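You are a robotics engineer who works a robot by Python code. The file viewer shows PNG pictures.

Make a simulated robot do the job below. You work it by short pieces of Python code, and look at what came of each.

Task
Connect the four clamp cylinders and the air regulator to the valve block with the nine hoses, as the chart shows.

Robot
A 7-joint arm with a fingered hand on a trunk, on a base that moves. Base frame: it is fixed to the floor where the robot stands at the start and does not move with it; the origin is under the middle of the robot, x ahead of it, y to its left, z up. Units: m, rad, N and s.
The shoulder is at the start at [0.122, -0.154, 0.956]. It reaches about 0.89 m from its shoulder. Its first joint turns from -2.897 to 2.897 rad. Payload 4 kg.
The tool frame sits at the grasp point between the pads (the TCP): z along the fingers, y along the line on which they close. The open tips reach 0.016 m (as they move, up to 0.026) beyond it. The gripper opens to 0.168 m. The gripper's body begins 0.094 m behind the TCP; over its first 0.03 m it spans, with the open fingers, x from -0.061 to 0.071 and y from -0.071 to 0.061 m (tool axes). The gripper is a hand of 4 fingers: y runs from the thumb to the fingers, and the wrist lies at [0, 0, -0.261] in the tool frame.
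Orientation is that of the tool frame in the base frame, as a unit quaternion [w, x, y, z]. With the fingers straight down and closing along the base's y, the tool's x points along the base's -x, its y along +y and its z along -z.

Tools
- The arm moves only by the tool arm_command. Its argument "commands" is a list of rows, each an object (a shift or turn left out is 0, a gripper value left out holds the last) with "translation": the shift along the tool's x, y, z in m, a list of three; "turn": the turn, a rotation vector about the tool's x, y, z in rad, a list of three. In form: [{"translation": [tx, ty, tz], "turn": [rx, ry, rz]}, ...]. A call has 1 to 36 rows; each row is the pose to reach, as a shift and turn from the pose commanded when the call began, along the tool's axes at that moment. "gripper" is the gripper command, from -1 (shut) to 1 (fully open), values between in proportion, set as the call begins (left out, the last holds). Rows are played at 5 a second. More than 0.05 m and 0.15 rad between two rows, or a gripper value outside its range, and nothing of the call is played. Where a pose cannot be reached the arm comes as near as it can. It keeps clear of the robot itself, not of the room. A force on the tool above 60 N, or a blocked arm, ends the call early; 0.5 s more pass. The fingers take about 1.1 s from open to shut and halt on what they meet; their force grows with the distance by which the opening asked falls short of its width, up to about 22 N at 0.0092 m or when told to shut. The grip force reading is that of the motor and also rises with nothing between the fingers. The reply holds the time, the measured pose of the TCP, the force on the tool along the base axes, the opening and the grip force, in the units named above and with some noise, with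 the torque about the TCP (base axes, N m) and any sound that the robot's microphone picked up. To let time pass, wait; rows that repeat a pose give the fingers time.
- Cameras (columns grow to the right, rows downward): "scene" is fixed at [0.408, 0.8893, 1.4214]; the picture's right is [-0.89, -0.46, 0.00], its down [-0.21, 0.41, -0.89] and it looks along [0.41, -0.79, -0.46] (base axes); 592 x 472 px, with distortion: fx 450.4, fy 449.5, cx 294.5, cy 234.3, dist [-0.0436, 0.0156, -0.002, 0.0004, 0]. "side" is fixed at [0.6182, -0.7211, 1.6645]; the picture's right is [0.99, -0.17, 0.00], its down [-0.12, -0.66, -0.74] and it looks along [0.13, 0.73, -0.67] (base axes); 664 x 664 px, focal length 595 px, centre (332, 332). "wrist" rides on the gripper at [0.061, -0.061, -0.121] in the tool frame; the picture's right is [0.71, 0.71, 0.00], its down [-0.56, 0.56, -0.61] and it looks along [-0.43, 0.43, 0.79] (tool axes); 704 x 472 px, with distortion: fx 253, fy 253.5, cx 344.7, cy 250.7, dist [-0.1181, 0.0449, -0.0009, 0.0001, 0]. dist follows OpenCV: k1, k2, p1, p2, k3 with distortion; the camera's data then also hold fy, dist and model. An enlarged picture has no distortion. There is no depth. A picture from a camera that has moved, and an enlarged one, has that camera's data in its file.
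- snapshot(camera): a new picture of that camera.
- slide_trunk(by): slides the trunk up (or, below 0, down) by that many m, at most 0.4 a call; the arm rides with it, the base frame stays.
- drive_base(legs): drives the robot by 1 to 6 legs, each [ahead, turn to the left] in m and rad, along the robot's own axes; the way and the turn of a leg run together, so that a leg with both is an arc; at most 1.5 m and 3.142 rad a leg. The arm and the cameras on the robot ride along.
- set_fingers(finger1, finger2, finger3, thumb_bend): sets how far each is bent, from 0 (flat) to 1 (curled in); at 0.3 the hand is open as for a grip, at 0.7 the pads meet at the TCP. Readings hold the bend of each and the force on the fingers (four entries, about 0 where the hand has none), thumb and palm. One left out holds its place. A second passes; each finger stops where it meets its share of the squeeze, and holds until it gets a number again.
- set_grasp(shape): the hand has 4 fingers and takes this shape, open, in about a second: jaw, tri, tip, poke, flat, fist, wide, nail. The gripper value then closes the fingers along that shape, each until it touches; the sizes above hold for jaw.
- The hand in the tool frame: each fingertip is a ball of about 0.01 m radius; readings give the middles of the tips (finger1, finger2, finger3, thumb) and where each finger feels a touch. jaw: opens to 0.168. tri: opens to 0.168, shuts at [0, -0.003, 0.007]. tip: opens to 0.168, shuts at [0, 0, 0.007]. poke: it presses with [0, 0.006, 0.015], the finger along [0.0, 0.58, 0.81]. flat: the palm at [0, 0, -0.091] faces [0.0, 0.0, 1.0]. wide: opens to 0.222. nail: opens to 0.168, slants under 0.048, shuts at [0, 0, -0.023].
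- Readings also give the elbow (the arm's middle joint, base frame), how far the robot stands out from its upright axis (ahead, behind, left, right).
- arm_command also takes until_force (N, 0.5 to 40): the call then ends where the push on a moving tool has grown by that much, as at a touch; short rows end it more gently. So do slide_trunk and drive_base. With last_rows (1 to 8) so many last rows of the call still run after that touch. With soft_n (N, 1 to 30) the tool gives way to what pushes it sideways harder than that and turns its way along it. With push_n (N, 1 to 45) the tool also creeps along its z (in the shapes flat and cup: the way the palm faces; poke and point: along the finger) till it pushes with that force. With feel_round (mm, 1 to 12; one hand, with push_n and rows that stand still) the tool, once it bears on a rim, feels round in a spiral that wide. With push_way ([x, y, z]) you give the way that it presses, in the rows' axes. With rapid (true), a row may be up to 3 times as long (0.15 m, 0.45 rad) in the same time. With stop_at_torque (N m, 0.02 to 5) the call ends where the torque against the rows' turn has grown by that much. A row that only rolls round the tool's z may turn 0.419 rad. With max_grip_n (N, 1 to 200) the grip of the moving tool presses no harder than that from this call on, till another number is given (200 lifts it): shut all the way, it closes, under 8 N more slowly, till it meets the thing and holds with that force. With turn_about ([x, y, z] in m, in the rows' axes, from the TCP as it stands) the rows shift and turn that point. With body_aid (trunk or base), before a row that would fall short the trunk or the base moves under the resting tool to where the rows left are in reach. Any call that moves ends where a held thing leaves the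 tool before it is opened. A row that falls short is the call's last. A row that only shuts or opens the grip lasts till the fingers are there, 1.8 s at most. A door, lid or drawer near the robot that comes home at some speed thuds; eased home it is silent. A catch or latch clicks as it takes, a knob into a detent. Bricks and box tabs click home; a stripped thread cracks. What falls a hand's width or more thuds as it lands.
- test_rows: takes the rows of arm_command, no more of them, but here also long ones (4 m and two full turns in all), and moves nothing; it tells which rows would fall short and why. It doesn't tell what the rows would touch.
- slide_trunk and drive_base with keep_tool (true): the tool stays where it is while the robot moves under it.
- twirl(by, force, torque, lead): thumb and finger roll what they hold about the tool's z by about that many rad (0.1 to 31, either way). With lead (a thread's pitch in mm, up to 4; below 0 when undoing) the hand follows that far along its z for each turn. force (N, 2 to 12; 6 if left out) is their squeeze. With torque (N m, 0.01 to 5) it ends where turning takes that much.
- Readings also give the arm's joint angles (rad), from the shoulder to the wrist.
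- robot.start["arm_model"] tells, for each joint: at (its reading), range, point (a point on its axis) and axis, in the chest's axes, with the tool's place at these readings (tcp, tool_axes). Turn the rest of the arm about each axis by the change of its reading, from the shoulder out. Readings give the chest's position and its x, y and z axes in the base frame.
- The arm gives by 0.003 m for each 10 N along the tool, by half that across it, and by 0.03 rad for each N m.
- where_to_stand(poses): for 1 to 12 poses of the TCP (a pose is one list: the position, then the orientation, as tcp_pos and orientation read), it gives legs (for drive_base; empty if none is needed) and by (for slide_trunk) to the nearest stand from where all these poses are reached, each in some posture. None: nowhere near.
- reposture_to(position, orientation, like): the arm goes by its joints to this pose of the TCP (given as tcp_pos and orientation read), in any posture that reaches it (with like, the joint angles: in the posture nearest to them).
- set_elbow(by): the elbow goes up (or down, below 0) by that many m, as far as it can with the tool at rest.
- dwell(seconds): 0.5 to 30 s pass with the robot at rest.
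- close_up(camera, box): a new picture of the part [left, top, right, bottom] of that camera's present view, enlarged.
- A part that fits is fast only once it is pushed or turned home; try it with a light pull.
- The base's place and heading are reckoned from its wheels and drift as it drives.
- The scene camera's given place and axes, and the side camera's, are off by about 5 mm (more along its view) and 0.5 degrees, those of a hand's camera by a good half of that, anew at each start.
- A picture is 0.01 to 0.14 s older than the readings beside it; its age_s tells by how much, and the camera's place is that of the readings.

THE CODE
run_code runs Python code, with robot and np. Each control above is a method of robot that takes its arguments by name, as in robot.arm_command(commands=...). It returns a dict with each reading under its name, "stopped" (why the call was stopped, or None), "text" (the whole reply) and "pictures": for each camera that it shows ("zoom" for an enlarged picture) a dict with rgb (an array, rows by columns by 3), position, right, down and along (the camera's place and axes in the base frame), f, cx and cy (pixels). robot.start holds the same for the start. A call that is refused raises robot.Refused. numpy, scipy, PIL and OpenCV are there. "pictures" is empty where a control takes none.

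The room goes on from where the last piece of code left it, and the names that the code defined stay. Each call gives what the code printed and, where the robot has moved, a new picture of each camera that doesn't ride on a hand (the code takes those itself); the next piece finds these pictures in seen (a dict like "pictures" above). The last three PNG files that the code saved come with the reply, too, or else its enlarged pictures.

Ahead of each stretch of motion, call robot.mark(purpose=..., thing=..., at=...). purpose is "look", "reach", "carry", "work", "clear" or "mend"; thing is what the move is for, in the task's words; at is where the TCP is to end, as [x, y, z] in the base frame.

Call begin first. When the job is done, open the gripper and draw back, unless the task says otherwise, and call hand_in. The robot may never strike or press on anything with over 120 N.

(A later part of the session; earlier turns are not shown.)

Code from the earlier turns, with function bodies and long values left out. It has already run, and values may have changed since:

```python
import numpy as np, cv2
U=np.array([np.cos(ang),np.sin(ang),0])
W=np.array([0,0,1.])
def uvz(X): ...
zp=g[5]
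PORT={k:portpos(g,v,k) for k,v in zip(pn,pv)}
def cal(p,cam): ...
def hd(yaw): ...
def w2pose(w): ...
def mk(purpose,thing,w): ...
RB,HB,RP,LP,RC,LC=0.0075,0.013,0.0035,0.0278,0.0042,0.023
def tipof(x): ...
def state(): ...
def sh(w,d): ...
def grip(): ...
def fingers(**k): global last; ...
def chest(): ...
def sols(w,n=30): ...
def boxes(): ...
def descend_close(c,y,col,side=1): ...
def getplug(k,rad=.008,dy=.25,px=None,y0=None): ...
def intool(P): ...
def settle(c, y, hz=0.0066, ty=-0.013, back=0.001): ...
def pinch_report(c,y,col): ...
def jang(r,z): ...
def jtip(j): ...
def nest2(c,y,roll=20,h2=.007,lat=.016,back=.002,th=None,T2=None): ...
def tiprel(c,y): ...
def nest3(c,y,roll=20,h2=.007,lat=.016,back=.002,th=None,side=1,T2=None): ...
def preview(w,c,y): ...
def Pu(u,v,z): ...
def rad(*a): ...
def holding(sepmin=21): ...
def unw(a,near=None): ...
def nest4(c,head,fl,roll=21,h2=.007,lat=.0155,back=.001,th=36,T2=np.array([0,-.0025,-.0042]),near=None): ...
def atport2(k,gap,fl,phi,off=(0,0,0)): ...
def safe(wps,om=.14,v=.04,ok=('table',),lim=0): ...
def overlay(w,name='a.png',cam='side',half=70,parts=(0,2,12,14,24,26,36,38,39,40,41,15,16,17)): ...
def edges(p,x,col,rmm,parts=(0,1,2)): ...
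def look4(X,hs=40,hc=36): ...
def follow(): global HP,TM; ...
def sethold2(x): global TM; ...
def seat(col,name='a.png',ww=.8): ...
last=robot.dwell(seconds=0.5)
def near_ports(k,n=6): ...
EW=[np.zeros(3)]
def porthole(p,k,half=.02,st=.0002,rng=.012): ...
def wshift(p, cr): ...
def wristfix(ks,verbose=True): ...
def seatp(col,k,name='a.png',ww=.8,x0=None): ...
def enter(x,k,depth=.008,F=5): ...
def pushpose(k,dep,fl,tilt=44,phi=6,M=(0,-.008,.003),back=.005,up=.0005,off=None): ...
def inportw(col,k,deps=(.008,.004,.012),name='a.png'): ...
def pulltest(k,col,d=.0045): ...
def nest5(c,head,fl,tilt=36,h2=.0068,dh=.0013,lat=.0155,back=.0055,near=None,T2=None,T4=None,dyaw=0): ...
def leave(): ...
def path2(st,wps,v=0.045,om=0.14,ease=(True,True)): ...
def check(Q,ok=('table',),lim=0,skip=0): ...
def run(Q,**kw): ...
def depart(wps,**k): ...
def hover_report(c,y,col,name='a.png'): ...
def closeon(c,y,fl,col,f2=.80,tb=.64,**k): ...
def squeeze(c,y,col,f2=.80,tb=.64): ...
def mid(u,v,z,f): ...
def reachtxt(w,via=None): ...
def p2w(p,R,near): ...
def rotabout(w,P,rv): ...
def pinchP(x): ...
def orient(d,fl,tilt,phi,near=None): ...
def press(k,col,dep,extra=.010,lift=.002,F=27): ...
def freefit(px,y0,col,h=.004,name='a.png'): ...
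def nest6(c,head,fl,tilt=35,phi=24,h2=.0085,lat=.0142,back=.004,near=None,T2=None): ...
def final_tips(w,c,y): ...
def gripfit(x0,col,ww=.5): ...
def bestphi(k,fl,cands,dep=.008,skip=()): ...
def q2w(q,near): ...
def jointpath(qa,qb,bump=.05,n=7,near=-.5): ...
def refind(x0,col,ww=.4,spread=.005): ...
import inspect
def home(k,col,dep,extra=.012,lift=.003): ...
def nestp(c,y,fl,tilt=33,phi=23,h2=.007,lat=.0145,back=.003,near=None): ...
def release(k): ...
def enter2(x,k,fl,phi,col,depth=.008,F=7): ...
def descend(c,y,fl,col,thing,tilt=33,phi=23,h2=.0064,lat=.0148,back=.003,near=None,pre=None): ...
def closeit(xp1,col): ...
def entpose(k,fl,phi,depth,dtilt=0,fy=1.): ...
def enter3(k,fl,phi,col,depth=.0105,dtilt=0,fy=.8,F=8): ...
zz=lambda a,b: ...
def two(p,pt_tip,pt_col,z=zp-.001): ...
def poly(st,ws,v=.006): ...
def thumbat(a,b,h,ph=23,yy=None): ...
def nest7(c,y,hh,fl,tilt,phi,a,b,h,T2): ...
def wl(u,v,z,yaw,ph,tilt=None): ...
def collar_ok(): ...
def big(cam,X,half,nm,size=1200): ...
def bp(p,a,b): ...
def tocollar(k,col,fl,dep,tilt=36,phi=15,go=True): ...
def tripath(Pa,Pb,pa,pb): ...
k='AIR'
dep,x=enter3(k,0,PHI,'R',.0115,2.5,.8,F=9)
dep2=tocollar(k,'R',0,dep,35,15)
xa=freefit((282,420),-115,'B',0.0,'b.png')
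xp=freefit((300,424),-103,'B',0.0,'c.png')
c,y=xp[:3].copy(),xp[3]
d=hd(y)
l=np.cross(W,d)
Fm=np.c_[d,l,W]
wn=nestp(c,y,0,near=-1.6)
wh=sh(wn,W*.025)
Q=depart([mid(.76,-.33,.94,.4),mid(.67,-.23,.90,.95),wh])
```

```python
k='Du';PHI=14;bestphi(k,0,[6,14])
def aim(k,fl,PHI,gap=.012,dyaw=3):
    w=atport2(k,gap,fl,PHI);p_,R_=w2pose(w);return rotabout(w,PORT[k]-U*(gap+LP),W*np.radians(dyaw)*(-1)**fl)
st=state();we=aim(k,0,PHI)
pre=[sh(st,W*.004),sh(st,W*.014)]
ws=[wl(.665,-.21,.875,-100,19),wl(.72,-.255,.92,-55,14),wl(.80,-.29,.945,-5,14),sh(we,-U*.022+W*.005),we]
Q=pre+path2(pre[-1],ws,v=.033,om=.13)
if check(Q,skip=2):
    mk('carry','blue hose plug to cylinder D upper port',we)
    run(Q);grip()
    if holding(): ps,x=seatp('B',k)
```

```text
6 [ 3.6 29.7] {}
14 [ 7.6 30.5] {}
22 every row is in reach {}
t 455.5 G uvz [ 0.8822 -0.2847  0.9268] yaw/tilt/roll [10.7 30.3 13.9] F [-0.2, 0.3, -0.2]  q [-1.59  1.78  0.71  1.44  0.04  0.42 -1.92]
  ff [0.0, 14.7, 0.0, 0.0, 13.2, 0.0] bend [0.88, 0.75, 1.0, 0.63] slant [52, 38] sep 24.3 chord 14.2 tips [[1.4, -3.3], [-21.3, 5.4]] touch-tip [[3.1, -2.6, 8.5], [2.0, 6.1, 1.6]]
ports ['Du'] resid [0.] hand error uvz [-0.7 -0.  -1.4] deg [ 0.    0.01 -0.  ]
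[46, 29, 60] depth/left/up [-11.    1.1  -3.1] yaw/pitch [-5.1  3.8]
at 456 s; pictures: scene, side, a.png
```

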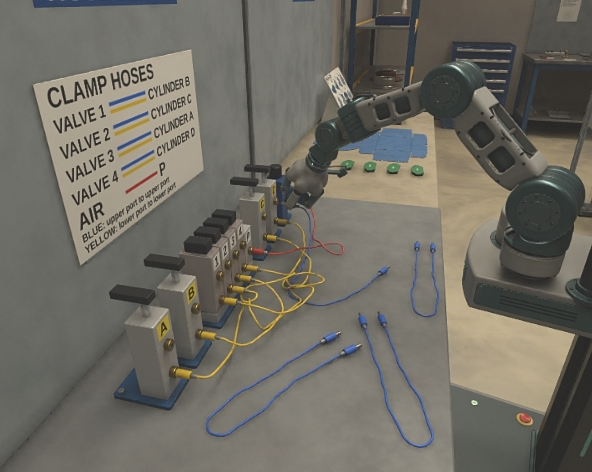

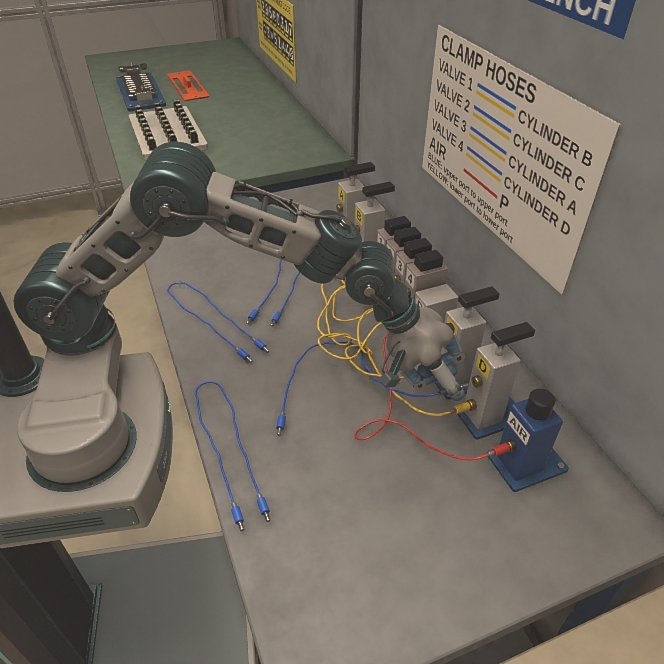

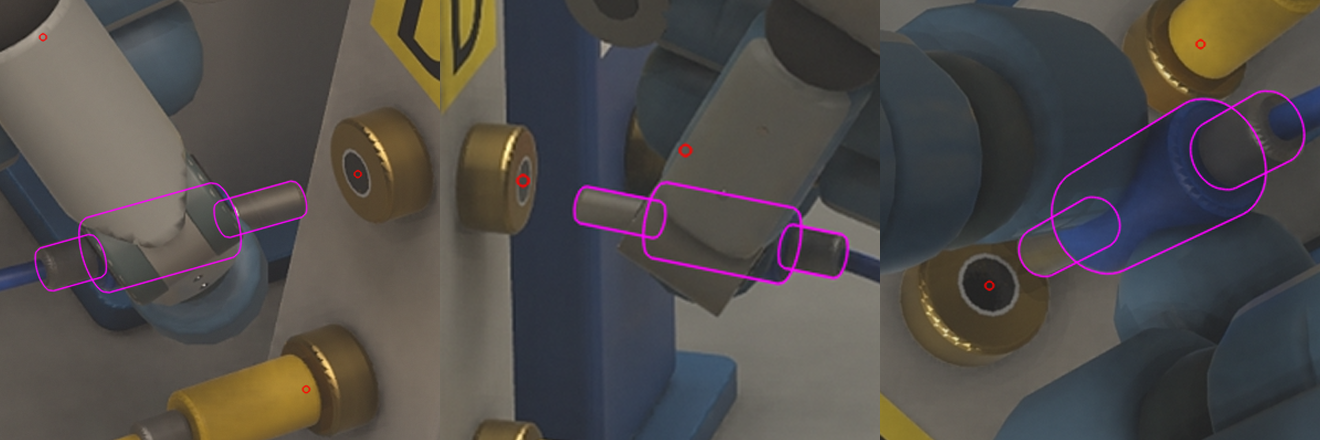

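```python
def plugin(k,fl,PHI,col,x,tilt=35,phi=15,dtilt=1.5):
    sethold2(np.r_[x[:3]-EW[0],x[3:]])
    dep,x=enter3(k,fl,PHI,col,.0115,dtilt,.8,F=9)
    if dep is None: return False
    e=uvz(tipof(x)-PORT[k])
    if dep<.0062 or np.hypot(e[1],e[2])>.002: print('SHALLOW');return False
    dep2=tocollar(k,col,fl,dep,tilt,phi)
    if dep2 is None or not collar_ok(): print('COLLAR GRIP?');return False
    return home(k,col,dep2,lift=.003)
ok=plugin(k,0,PHI,'B',x)
```

```text
7 every row is in reach {'D': (4.9, 6, 26), 'port Du': (7.5, 6, 36)}
t 457.7 G uvz [ 0.9007 -0.2873  0.9309] yaw/tilt/roll [14.7 28.  13.6] F [-6.1, -1.0, -0.3]  q [-1.52  1.73  0.76  1.31 -0.    0.52 -1.99]
  ff [0.0, 16.0, 0.0, 0.0, 13.3, 0.0] bend [0.88, 0.75, 1.0, 0.63] slant [52, 38] sep 24.0 chord 13.3 tips [[1.0, -3.6], [-21.3, 5.4]] touch-tip [[1.8, -2.5, 9.8], [2.3, 6.5, 1.5]]
[-6.2  0.3 -0.3]
ports [] resid [] hand error uvz [0. 0. 0.] deg [0. 0. 0.]
[21, 19, 45] depth/left/up [ 8.6  0.  -1.5] yaw/pitch [-0.4 -1.4]
end clearance {}
  ff [0.0, 2.5, 0.1, 0.1, 0.0, 0.0] bend [0.88, 0.74, 1.0, 0.6] slant [46, 34] sep 33.0 chord None tips [[2.2, 1.4], [-30.5, 5.9]] touch-tip [[0.9, -7.1, 3.6], None]
ports [] resid [] hand error uvz [0. 0. 0.] deg [0. 0. 0.]
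[5, 16, 84] depth/left/up [10.   2.2  0.8] yaw/pitch [2.4 1.1]
5 every row is in reach {}
t 460.5 G uvz [ 0.8854 -0.2858  0.924 ] yaw/tilt/roll [14.3 35.4 15.4] F [0.0, 0.5, 0.3]  q [-1.66  1.89  0.73  1.47 -0.03  0.27 -1.95]
[0.1 0.5 0.3] pose error [-0.8 -0.7 -0.6] [[-19.2, 14.6, -3.4], [-21.1, -18.7, 0.9]]
  ff [0.1, 12.2, 0.0, 0.0, 15.0, 0.0] bend [0.88, 0.75, 1.0, 0.68] slant [50, 33] sep 22.2 chord 11.2 tips [[-1.4, -2.2], [-20.3, 9.5]] touch-tip [[-0.5, -6.3, 3.0], [-2.8, 5.7, -0.3]]
[-1.2 -1.2  0.1]
ports [] resid [] hand error uvz [0. 0. 0.] deg [0. 0. 0.]
[28, 15, 23] depth/left/up [8.5 0.6 0.2] yaw/pitch [3.4 0.5]
[[-22.9, 9.1, 0.3], [-18.1, -12.0, -4.5]]
t 463.1 G uvz [ 0.8929 -0.2894  0.9233] yaw/tilt/roll [12.8 34.6 14.9] F [-18.1, -5.1, -2.9]  q [-1.63  1.84  0.75  1.44 -0.01  0.31 -1.94]
  >> ['heard: snap']
  ff [0.0, 18.6, 0.0, 0.0, 23.5, 0.0] bend [0.88, 0.76, 1.0, 0.66] slant [52, 35] sep 21.8 chord 12.6 tips [[-2.3, -3.4], [-21.1, 7.7]] touch-tip [[-1.6, -4.1, 3.0], [-3.9, 4.7, -0.8]]
[-18.8  -1.2  -2.9]
ports [] resid [] hand error uvz [0. 0. 0.] deg [0. 0. 0.]
[15, 9, 36] depth/left/up [14.3  0.6  1.8] yaw/pitch [1.8 0.9]
[[-19.9, 8.2, -0.6], [-16.1, -12.8, -5.3]]
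pull [ 4.7 -2.8 -0. ] [0.0, 13.3, 0.1, 0.1, 16.0, 0.0] None
ports [] resid [] hand error uvz [0. 0. 0.] deg [0. 0. 0.]
[23, 12, 25] depth/left/up [14.5  2.2  0.6] yaw/pitch [4.9 1.6]
DONE Du 11
at 464 s; pictures: scene, side, a.png
```

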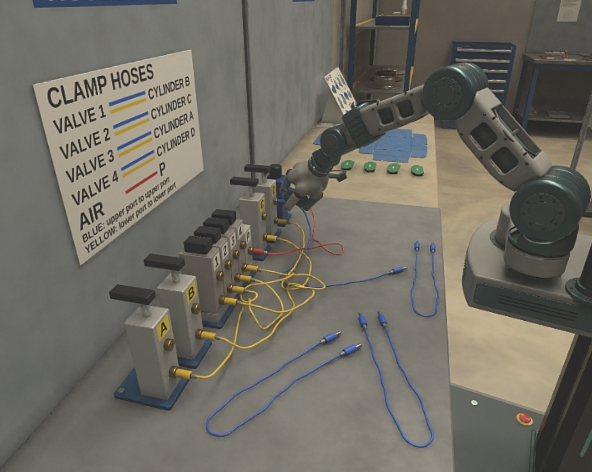

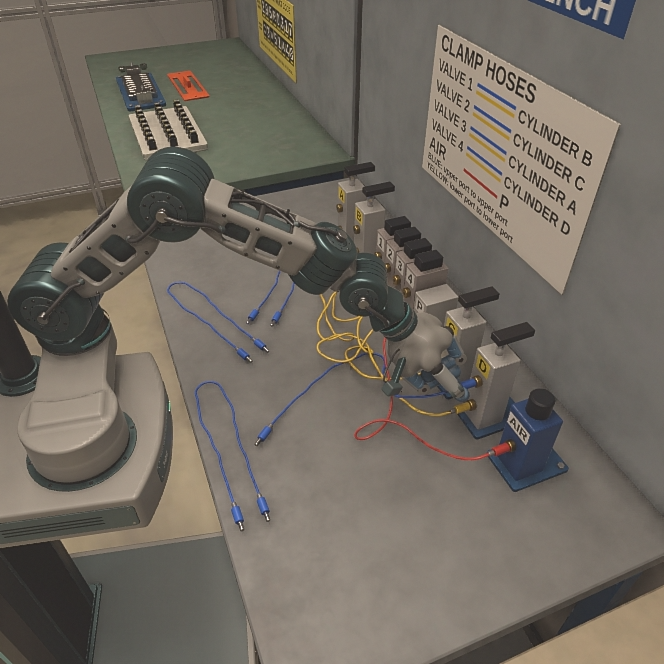

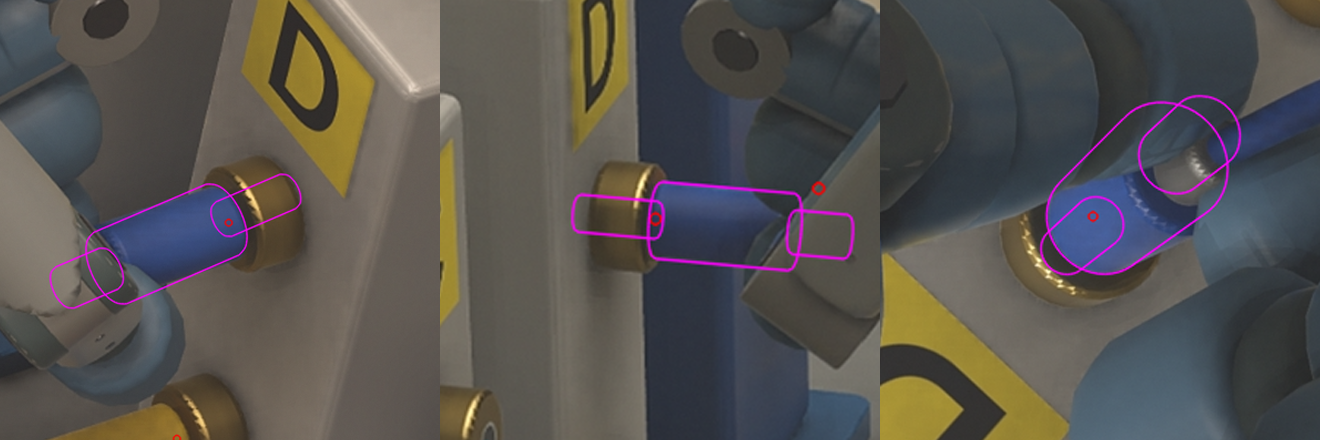

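```python
pS=cal(robot.snapshot(camera='side')['pictures']['side'],'side')
xp=freefit((265,433),-133,'B',0.0,'c.png')
c,y=xp[:3].copy(),xp[3];c[2]=zp
wn=nestp(c,y,0,near=-2);wh=sh(wn,W*.025)
S=sols(wn,40);print(S[np.argsort(S[:,0])][::4].round(2))
st=state();we=wh
Q=depart([mid(.74,-.25,.97,.4),mid(.60,-.20,.91,.95),wh]);print(check(Q+[wn],skip=2))
pA=big('side',Pu(.72,-.12,.83),95,'s.png')
```

```text
[ 0.5795 -0.1875  0.8256] [-127.8   -0.1] [126, 71] over bench -1.1
[[-1.99  2.19  1.46  0.54 -1.14  1.97  1.67]
 [-1.25  1.25  0.84  1.8   0.55  1.1   0.23]
 [-1.07  1.06  0.77  1.95  0.46  1.03  0.34]
 [-1.    0.97  0.74  2.    0.43  1.01  0.38]
 [-0.82  0.75  0.69  2.11  0.35  0.97  0.49]
 [-0.49  0.31  0.63  2.25  0.21  0.93  0.71]
 [ 0.09 -0.52  0.64  2.22 -0.06  0.97  1.13]
 [ 0.39 -0.92  0.7   2.06 -0.19  1.05  1.31]
 [ 0.85 -1.42  0.87  1.7  -0.37  1.23  1.53]]
24 every row is in reach {'table': (-3.2, 23, 12)}
True
at 464 s; pictures: scene, side, c.png, s.png
```

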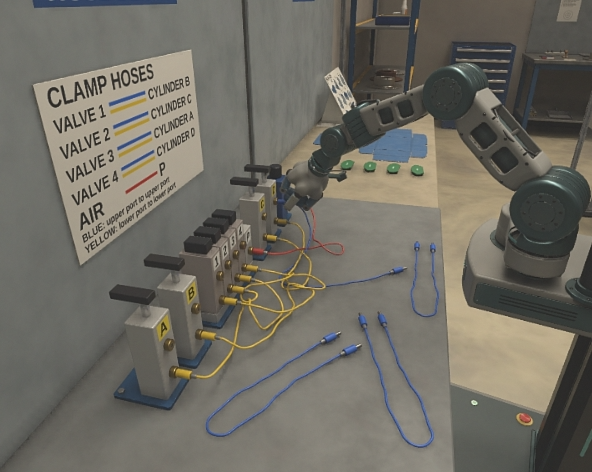

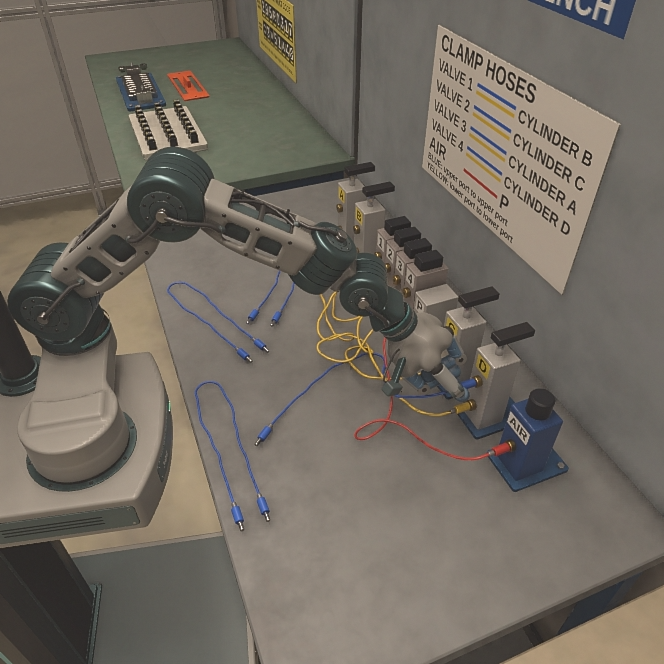

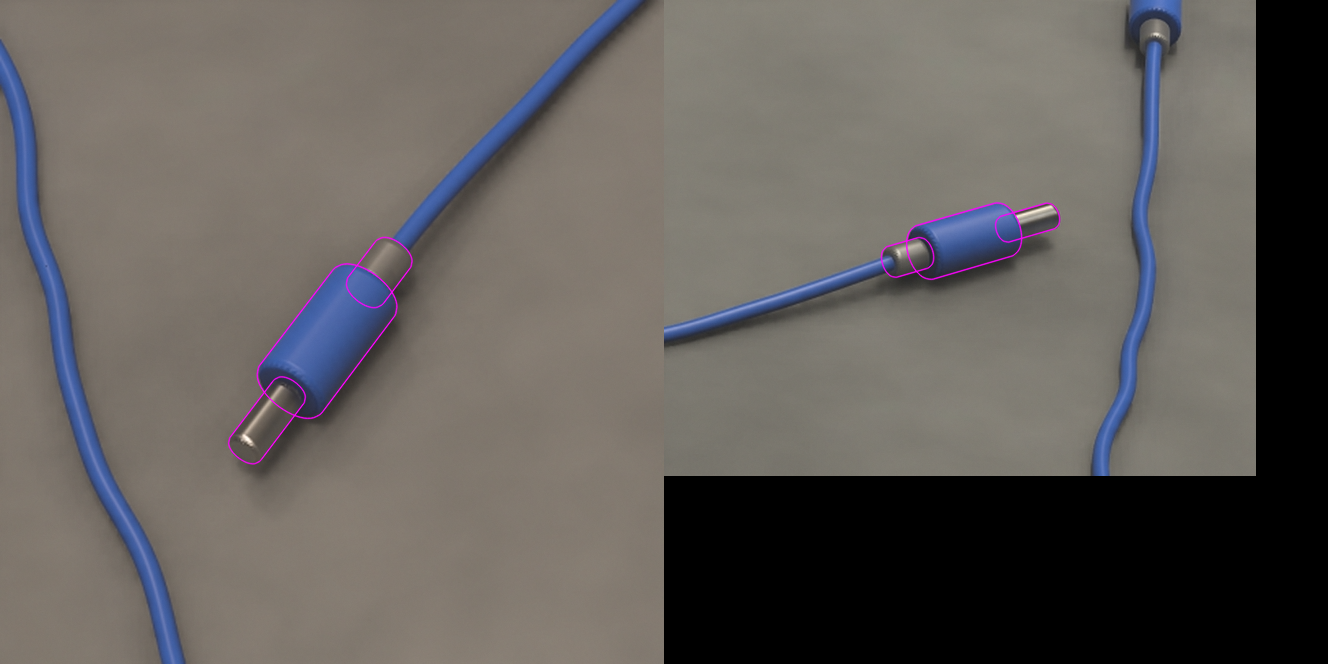

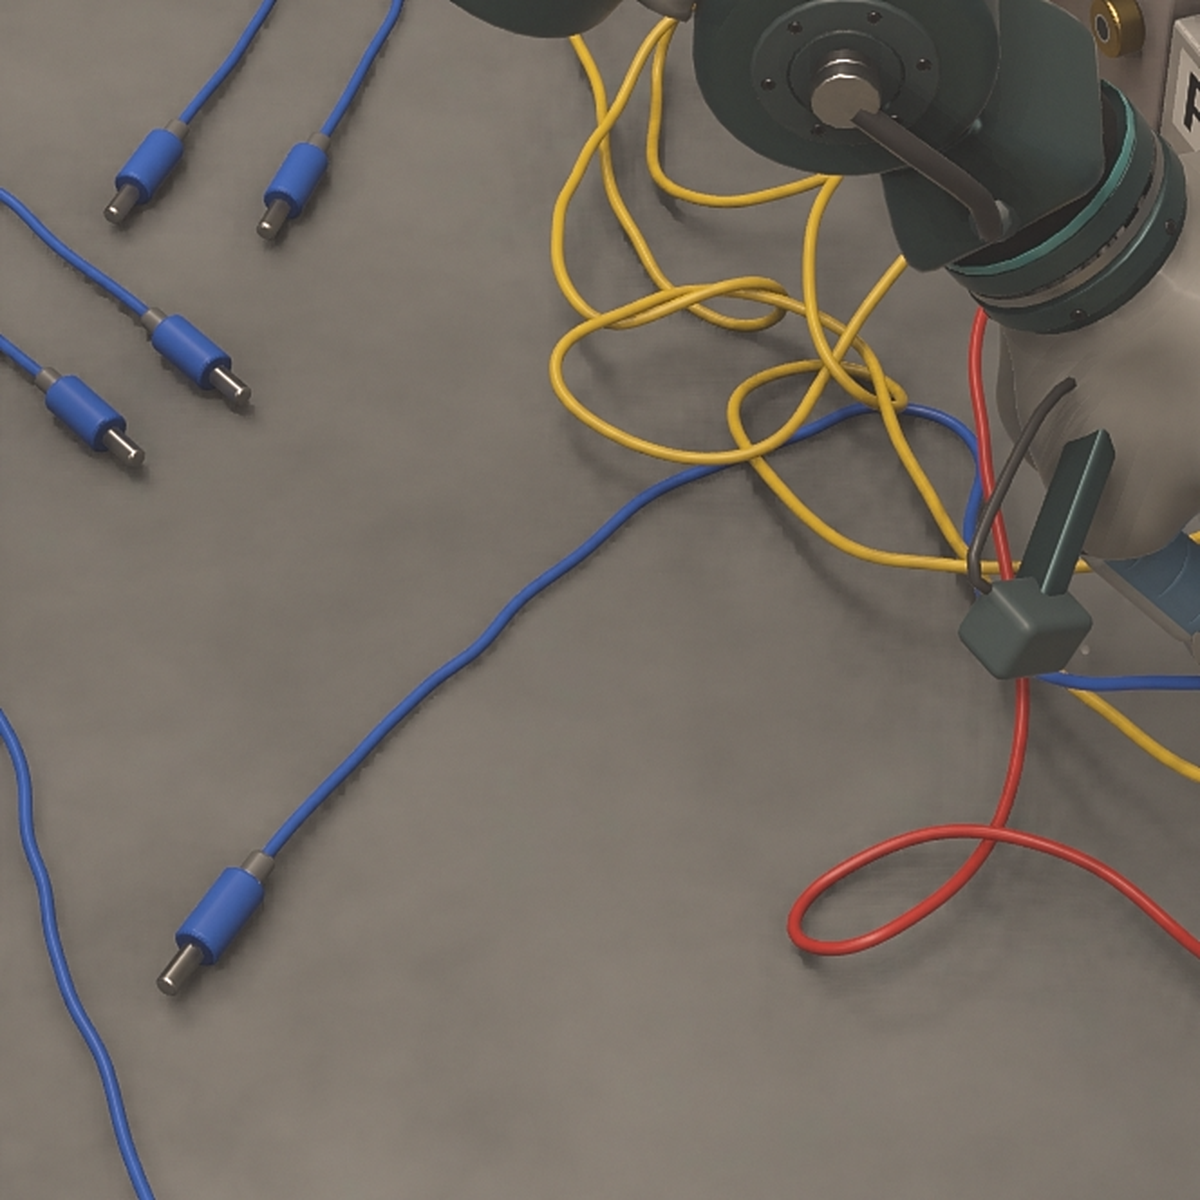

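```python
def fetch(kprev,vias,col,thing,tilt=33,h2=.0062,lat=.0148,back=.004,phi=23):
    global st,we
    release(kprev);st=state();we=wh
    Q=depart(vias()+[wh])
    if not check(Q,skip=2): return None
    mk('reach',thing,wh);run(Q)
    if last['stopped']: return None
    fingers(finger2=.82,thumb_bend=.585)
    ps,x=hover_report(c,y,col,'b.png')
    if np.linalg.norm((x[:3]-c)[:2])>.002: print('MOVED');return None
    xp1=descend(c,y,0,col,thing,tilt=tilt,phi=phi,h2=h2,lat=lat,back=back)
    return None if xp1 is None else closeit(xp1,col)
x=fetch(k,lambda:[mid(.74,-.25,.97,.4),mid(.60,-.20,.91,.95)],'B','blue hose plug for valve 4 upper port')
```

```text
ff [0.0, 0.1, 0.0, 0.0, 0.0, 0.1] bend [0.88, 0.74, 1.0, 0.56] slant [47, 29] sep 41.1 chord None tips [[1.2, 0.5], [-39.4, 7.1]] touch-tip [None, None]
23 every row is in reach {}
t 470.2 G uvz [ 0.5856 -0.2015  0.8482] yaw/tilt/roll [-121.4   32.9   22.9] F [0.5, -0.6, 0.3]  q [-1.64  1.61  1.05  1.29  1.09  1.33 -0.32]
  ff [0.0, 0.0, 0.0, 0.0, 0.0, 0.0] bend [0.88, 0.78, 1.0, 0.58] slant [54, 31] sep 32.0 chord None tips [[-5.8, -5.4], [-35.3, 7.1]] touch-tip [None, None]
plug moved [ 0.1471  0.1188 -0.927 ] 0.0 [72, 52, 63] tips [[-2.5, 13.4, 33.4], [1.1, -18.4, 33.5]]
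6 every row is in reach {'table': (-0.8, 4, 12)}
t 473.3 G uvz [ 0.5878 -0.2025  0.8211] yaw/tilt/roll [-121.4   33.    23. ] F [-0.4, -0.3, 0.1]  q [-1.68  1.64  1.13  1.22  1.03  1.32 -0.26]
[-0.5 -0.2  0.1] [7.1 6.1] [[-5.0, 17.0, 7.1], [-0.1, -16.3, 6.1]]
  ff [0.0, 0.0, 0.0, 0.1, 0.0, 0.1] bend [0.88, 0.78, 1.0, 0.58] slant [57, 31] sep 33.7 chord None tips [[-4.9, -7.4], [-35.3, 7.1]] touch-tip [None, None]
[ 0.5793 -0.1875  0.8257] [-127.8    0.5] [92, 26, 45]
[[-5.1, 17.2, 8.1], [-0.3, -16.1, 7.1]]
  ff [0.0, 16.1, 0.0, 0.0, 18.3, 0.0] bend [0.88, 0.77, 1.0, 0.63] slant [56, 33] sep 26.0 chord 14.1 tips [[-4.5, -7.2], [-25.4, 8.2]] touch-tip [[3.7, -1.4, 9.2], [0.6, 6.6, -1.3]]
F [-0.6  1.2  3. ] plug moved [ 2.3 -5.1  1. ] [6.1 3.6] [43, 12, 35] tips [[-5.6, 11.9, 9.6], [-2.6, -13.4, 4.5]] tipz [9.6 4.5] [{'ax': (-4.4), 'rad': (7.1), 'ang': 10}, {'ax': (-2.2), 'rad': (7.5), 'ang': 24}]
HP [ 0.     -0.0111  0.0077] HDIR [-0.8713  0.1898  0.4525]
at 475 s; pictures: scene, side, b.png, a.png
```

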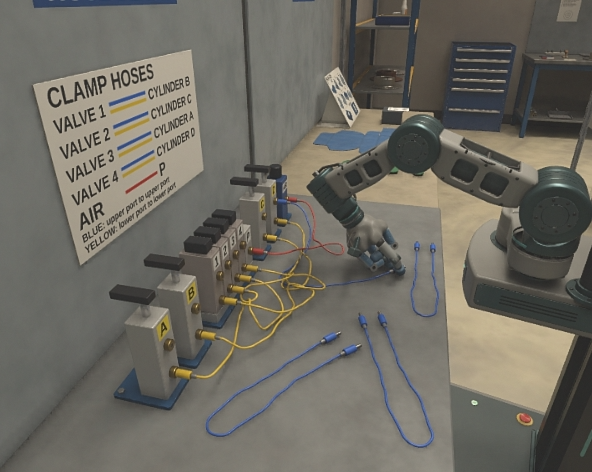

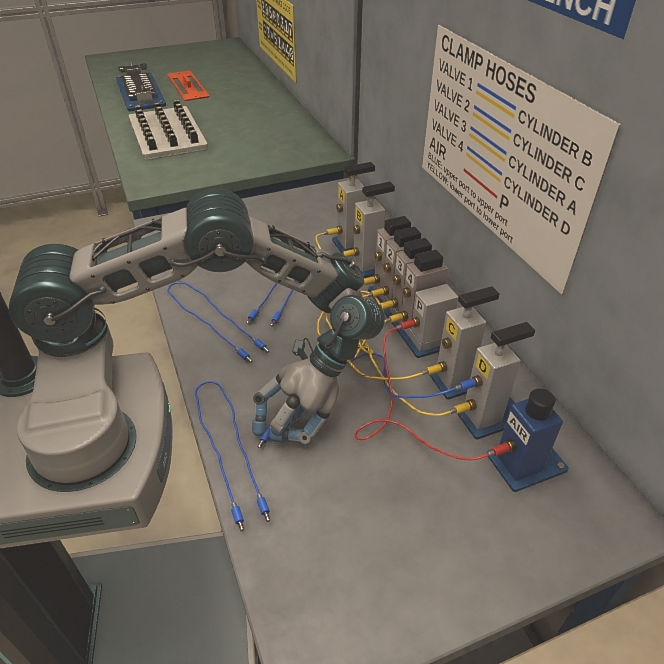

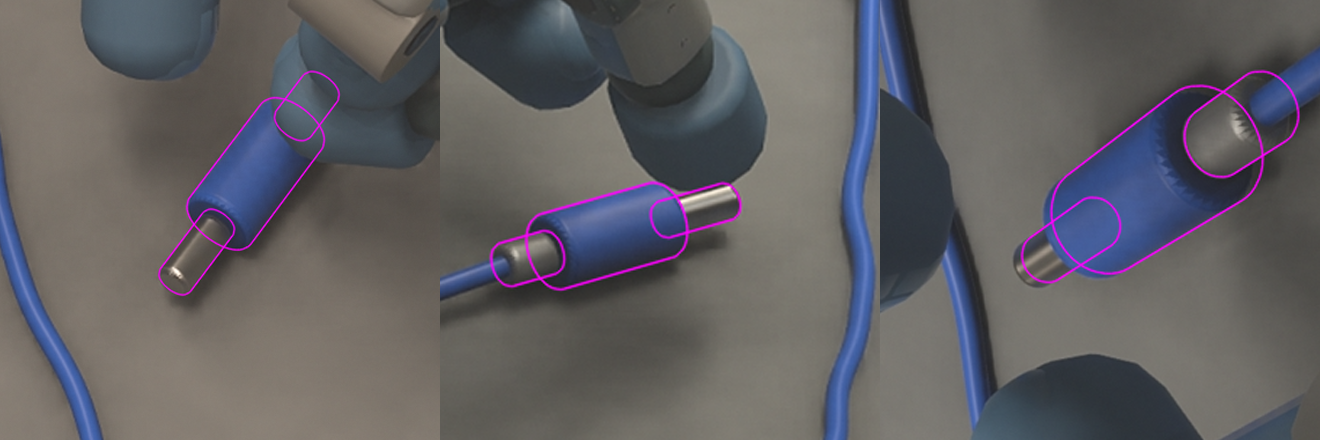

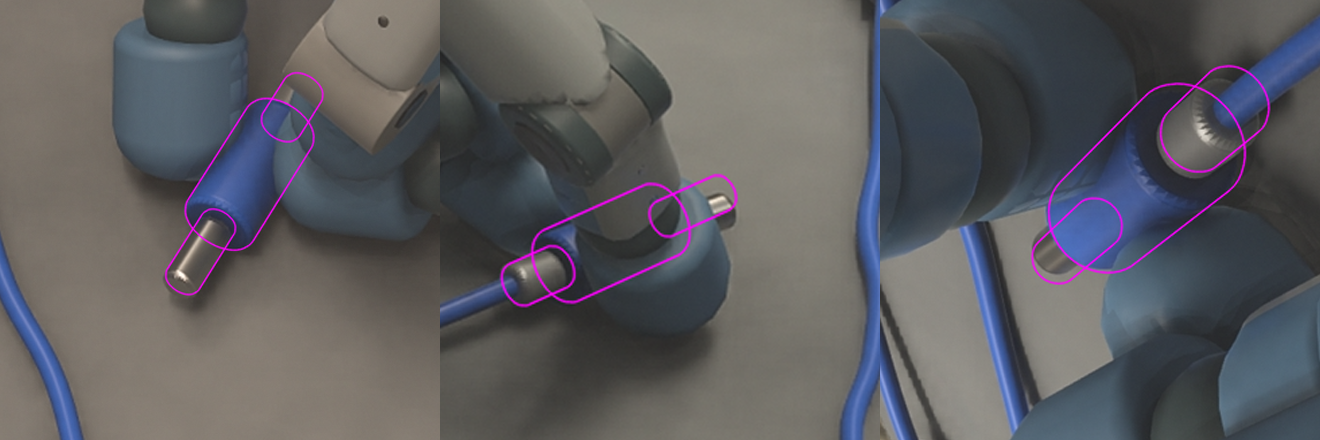

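```python
k='4u';PHI=14;bestphi(k,0,[6,14])
st=state();we=aim(k,0,PHI,dyaw=5)
pre=[sh(st,W*.004),sh(st,W*.014)]
ws=[wl(.60,-.20,.872,-115,19),wl(.67,-.15,.915,-62,13),wl(.79,-.05,.945,-2,14),sh(we,-U*.022+W*.005),we]
Q=pre+path2(pre[-1],ws,v=.033,om=.13)
if check(Q,skip=2):
    mk('carry','blue hose plug to valve 4 upper port',we)
    run(Q);grip()
    if holding(): ps,x=seatp('B',k)
```

```text
6 [ 3.8 28.3] {}
14 [ 7.7 29.1] {}
24 every row is in reach {}
t 480.0 G uvz [ 0.8808 -0.0306  0.9287] yaw/tilt/roll [12.7 29.  14.4] F [0.5, -0.6, -0.4]  q [-1.82  1.4   0.74  1.39  0.39  0.52 -1.6 ]
  ff [0.1, 14.1, 0.1, 0.1, 13.2, 0.0] bend [0.88, 0.76, 1.0, 0.63] slant [53, 37] sep 23.8 chord 13.8 tips [[-1.4, -4.4], [-22.8, 6.1]] touch-tip [[4.0, -2.6, 8.9], [1.3, 5.5, 0.3]]
ports ['4u'] resid [0.] hand error uvz [-0.1 -0.3 -0.2] deg [ 0.  0. -0.]
[27, 23, 63] depth/left/up [-11.1   0.6  -2.9] yaw/pitch [-1.2 -1.3]
at 480 s; pictures: scene, side, a.png
```

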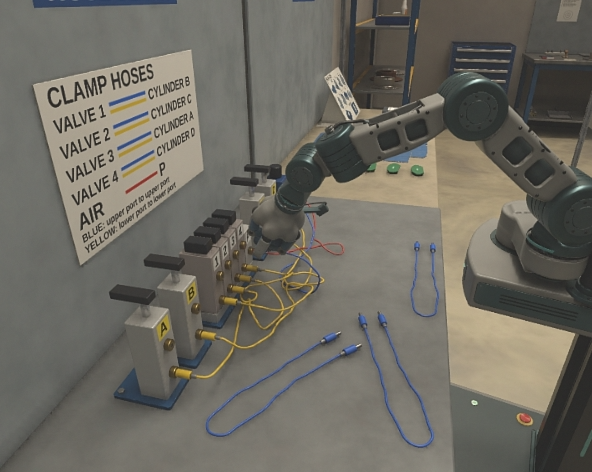

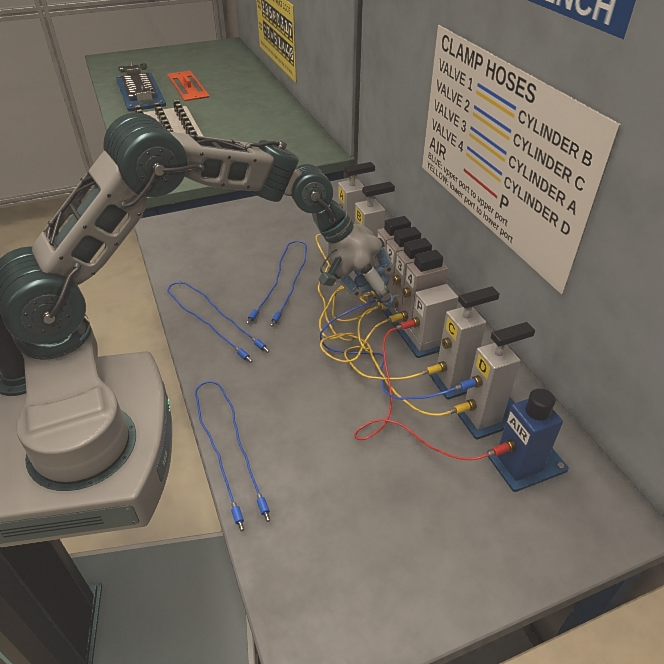

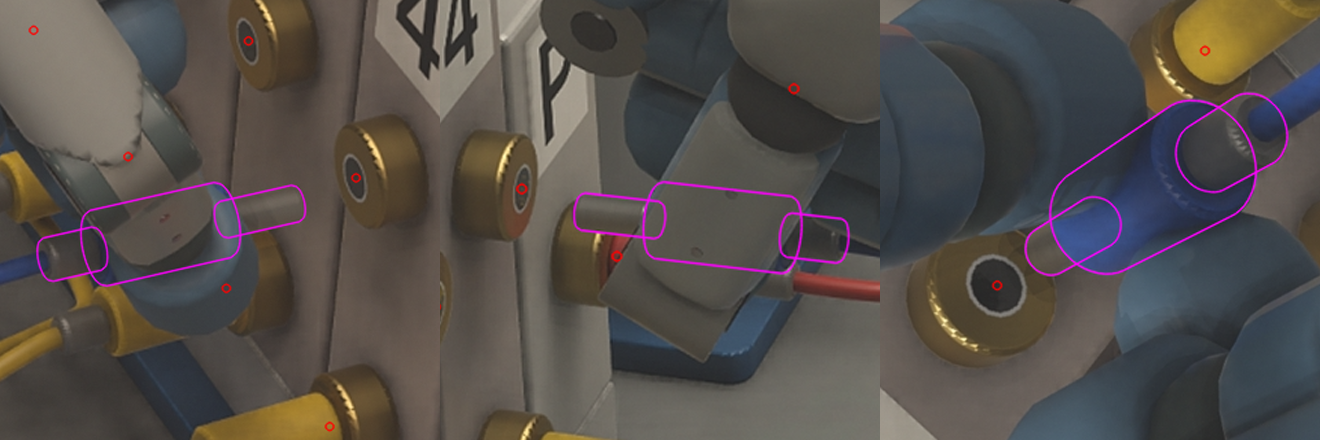

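```python
src=inspect.getsource(tocollar).replace('up=-.0007','up=.0001');exec(src)
ok=plugin(k,0,PHI,'B',x)
if ok:
    pS=cal(robot.snapshot(camera='side')['pictures']['side'],'side')
    xa=freefit((243,353),-57,'B',0.0,'b.png');xp=freefit((260,344),-58,'B',0.0,'c.png')
    c,y=xp[:3].copy(),xp[3];c[2]=zp;d=hd(y);l=np.cross(W,d);Fm=np.c_[d,l,W]
    print('neighbour',((xa[:3]-c)@Fm*1e3).round(1))
```

```text
7 every row is in reach {}
t 481.8 G uvz [ 0.9003 -0.0304  0.931 ] yaw/tilt/roll [13.5 31.7 13.6] F [-4.5, -0.6, 0.9]  q [-1.79  1.4   0.76  1.37  0.35  0.47 -1.6 ]
  ff [0.0, 14.6, 0.1, 0.1, 13.8, 0.1] bend [0.88, 0.76, 1.0, 0.63] slant [53, 37] sep 23.8 chord 14.0 tips [[-1.4, -4.4], [-22.8, 6.1]] touch-tip [[2.2, -2.0, 9.5], [1.7, 5.5, 0.7]]
[-4.5  0.3  0.9]
ports [] resid [] hand error uvz [0. 0. 0.] deg [0. 0. 0.]
[17, 15, 42] depth/left/up [8.3 0.1 0.8] yaw/pitch [-0.3  3.1]
end clearance {}
  ff [0.0, 1.4, 0.0, 0.0, 0.1, 0.1] bend [0.88, 0.74, 1.0, 0.6] slant [47, 34] sep 32.9 chord None tips [[2.2, 0.7], [-30.3, 5.9]] touch-tip [[0.9, -7.9, 3.7], None]
ports [] resid [] hand error uvz [0. 0. 0.] deg [0. 0. 0.]
[13, 10, 79] depth/left/up [10.4  0.3 -0.1] yaw/pitch [3.1 1.2]
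5 every row is in reach {}
t 484.6 G uvz [ 0.8862 -0.0304  0.9243] yaw/tilt/roll [14.5 35.4 15.2] F [0.0, -0.5, 0.2]  q [-1.91  1.49  0.75  1.44  0.37  0.34 -1.57]
[-0.1 -0.5  0.2] pose error [-0.1 -1.7 -1.1] [[-19.0, 13.8, -2.6], [-19.2, -19.6, -0.6]]
  ff [0.0, 13.7, 0.1, 0.0, 16.7, 0.0] bend [0.88, 0.75, 1.0, 0.67] slant [49, 33] sep 22.6 chord 13.2 tips [[0.6, -1.1], [-19.2, 9.7]] touch-tip [[0.4, -5.7, 2.5], [-3.6, 4.4, -0.3]]
[-2.2 -1.4  0.2]
ports [] resid [] hand error uvz [0. 0. 0.] deg [0. 0. 0.]
[17, 19, 29] depth/left/up [ 7.5 -1.6  4.8] yaw/pitch [-2.7 12. ]
[[-20.9, 11.4, -0.7], [-17.1, -10.5, -4.9]]
t 487.3 G uvz [ 0.893  -0.0357  0.9239] yaw/tilt/roll [13.3 34.5 15.4] F [-18.5, -4.3, -0.9]  q [-1.86  1.44  0.77  1.41  0.39  0.38 -1.57]
  >> ['heard: snap']
  ff [0.0, 20.2, 0.0, 0.1, 19.7, 0.0] bend [0.88, 0.76, 1.0, 0.66] slant [52, 36] sep 23.0 chord 13.4 tips [[0.6, -3.3], [-20.1, 6.8]] touch-tip [[-2.0, -5.3, 3.7], [-3.9, 3.9, 0.2]]
[-19.   -0.4  -0.9]
ports [] resid [] hand error uvz [0. 0. 0.] deg [0. 0. 0.]
[13, 15, 32] depth/left/up [14.2 -0.9  5.3] yaw/pitch [-0.2  9.4]
[[-19.4, 8.8, 0.1], [-16.4, -13.7, -3.4]]
pull [8.  2.5 0.6] [0.1, 14.2, 0.0, 0.1, 13.0, 0.0] None
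ports [] resid [] hand error uvz [0. 0. 0.] deg [0. 0. 0.]
[17, 12, 30] depth/left/up [14.3  0.8  2.3] yaw/pitch [3.8 4.6]
DONE 4u 12
[0.5991 0.0195 0.8255] [-58.1   0.1] [102, 74] over bench -1.2
[0.6386 0.0338 0.8256] [-58.1   0.1] [101, 78] over bench -1.2
neighbour [  0.1 -42.   -1.2]
at 488 s; pictures: scene, side, a.png, b.png, c.png
```

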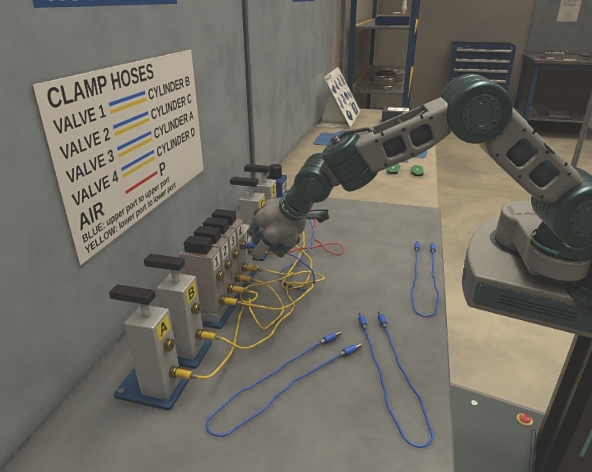

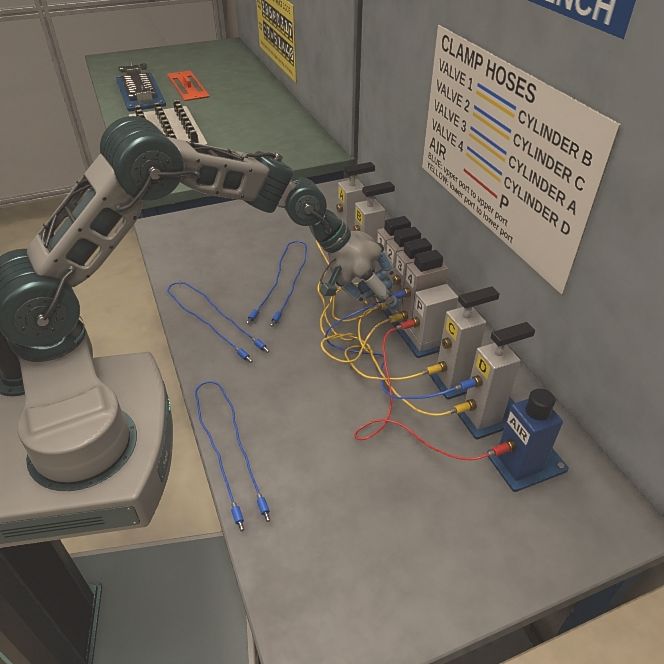

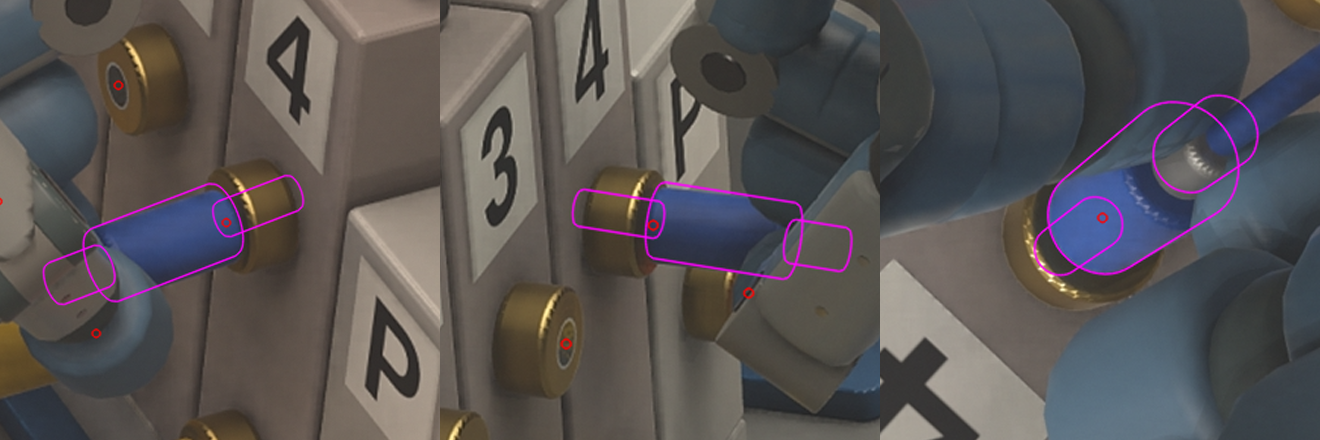

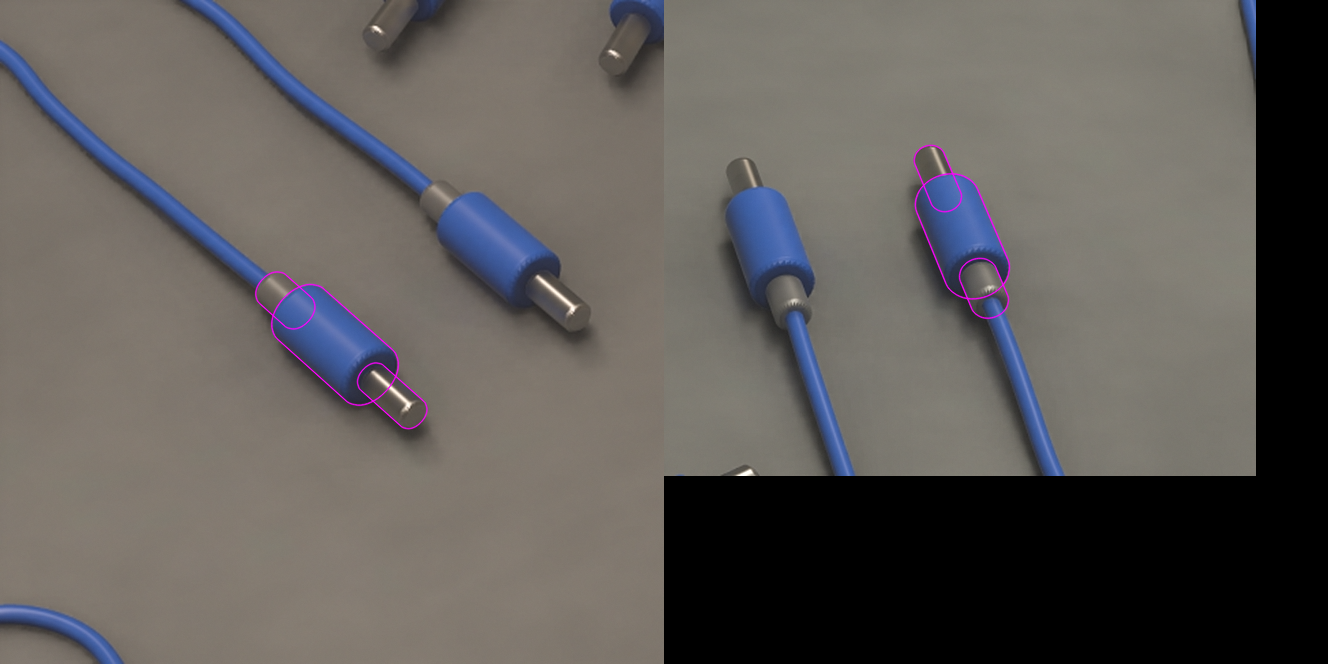

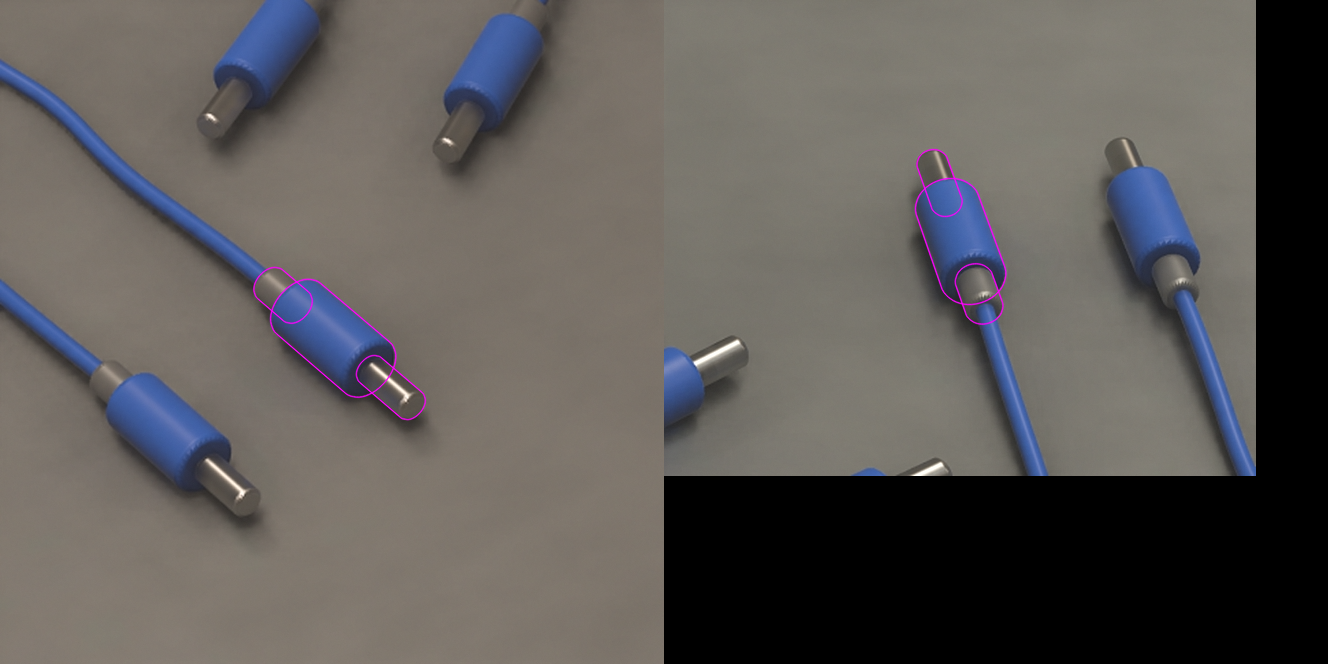

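```python
xa=freefit((252,313),-120,'B',0.0,'b.png');xp=freefit((276,315),-118,'B',0.0,'c.png')
c,y=xp[:3].copy(),xp[3];c[2]=zp;d=hd(y);l=np.cross(W,d);Fm=np.c_[d,l,W]
print('neighbour',((xa[:3]-c)@Fm*1e3).round(1))
for nm,xx in (('b',xp),('a',xa)):
    w=nestp(np.r_[xx[:2],zp],xx[3],0,near=-2);S=sols(w,40);print(nm,len(S),S[np.argsort(S[:,0])][::6].round(2) if len(S) else '')
for ph in (-12,-6,0,5,10):
    w=pushpose('Au',.02,0,33,ph,M=(0,-.012,.003),back=.004,off=np.zeros(3));S=sols(w,20);print(ph,len(S),S[np.argmax(S[:,3])].round(2) if len(S) else '')
```

```text
[0.6519 0.1273 0.8257] [-121.5   -0.1] [88, 107] over bench -1.0
[0.6961 0.1016 0.8258] [-118.    -0.1] [87, 95] over bench -1.0
neighbour [  8.7 -50.3  -1. ]
b 21 [[-1.44  0.86  1.36  0.67  0.09  1.8   0.97]
 [-1.29  0.63  1.29  0.82  0.48  1.73  0.64]
 [-0.93  0.09  1.33  0.82  1.11  1.78  0.15]
 [-0.55 -0.42  1.37  0.73  1.18  1.86  0.2 ]]
a 36 [[-1.74  1.15  1.49  0.42  0.2   1.93  0.92]
 [-1.4   0.64  1.32  0.81  1.02  1.77  0.23]
 [-1.13  0.53  1.13  1.19 -0.8   1.48  1.91]
 [-1.12  0.52  1.13  1.2  -0.8   1.47  1.91]
 [-1.1   0.22  1.34  0.85  1.44  1.82 -0.1 ]
 [-0.69 -0.04  1.15  1.19 -1.    1.39  2.21]]
-12 14 [-1.06 -0.02  0.93  1.04  0.45  0.65 -0.92]
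-6 16 [-1.14  0.04  1.06  0.81  0.6   0.77 -1.09]
0 0 
5 0 
10 0
at 488 s; pictures: b.png, c.png
```

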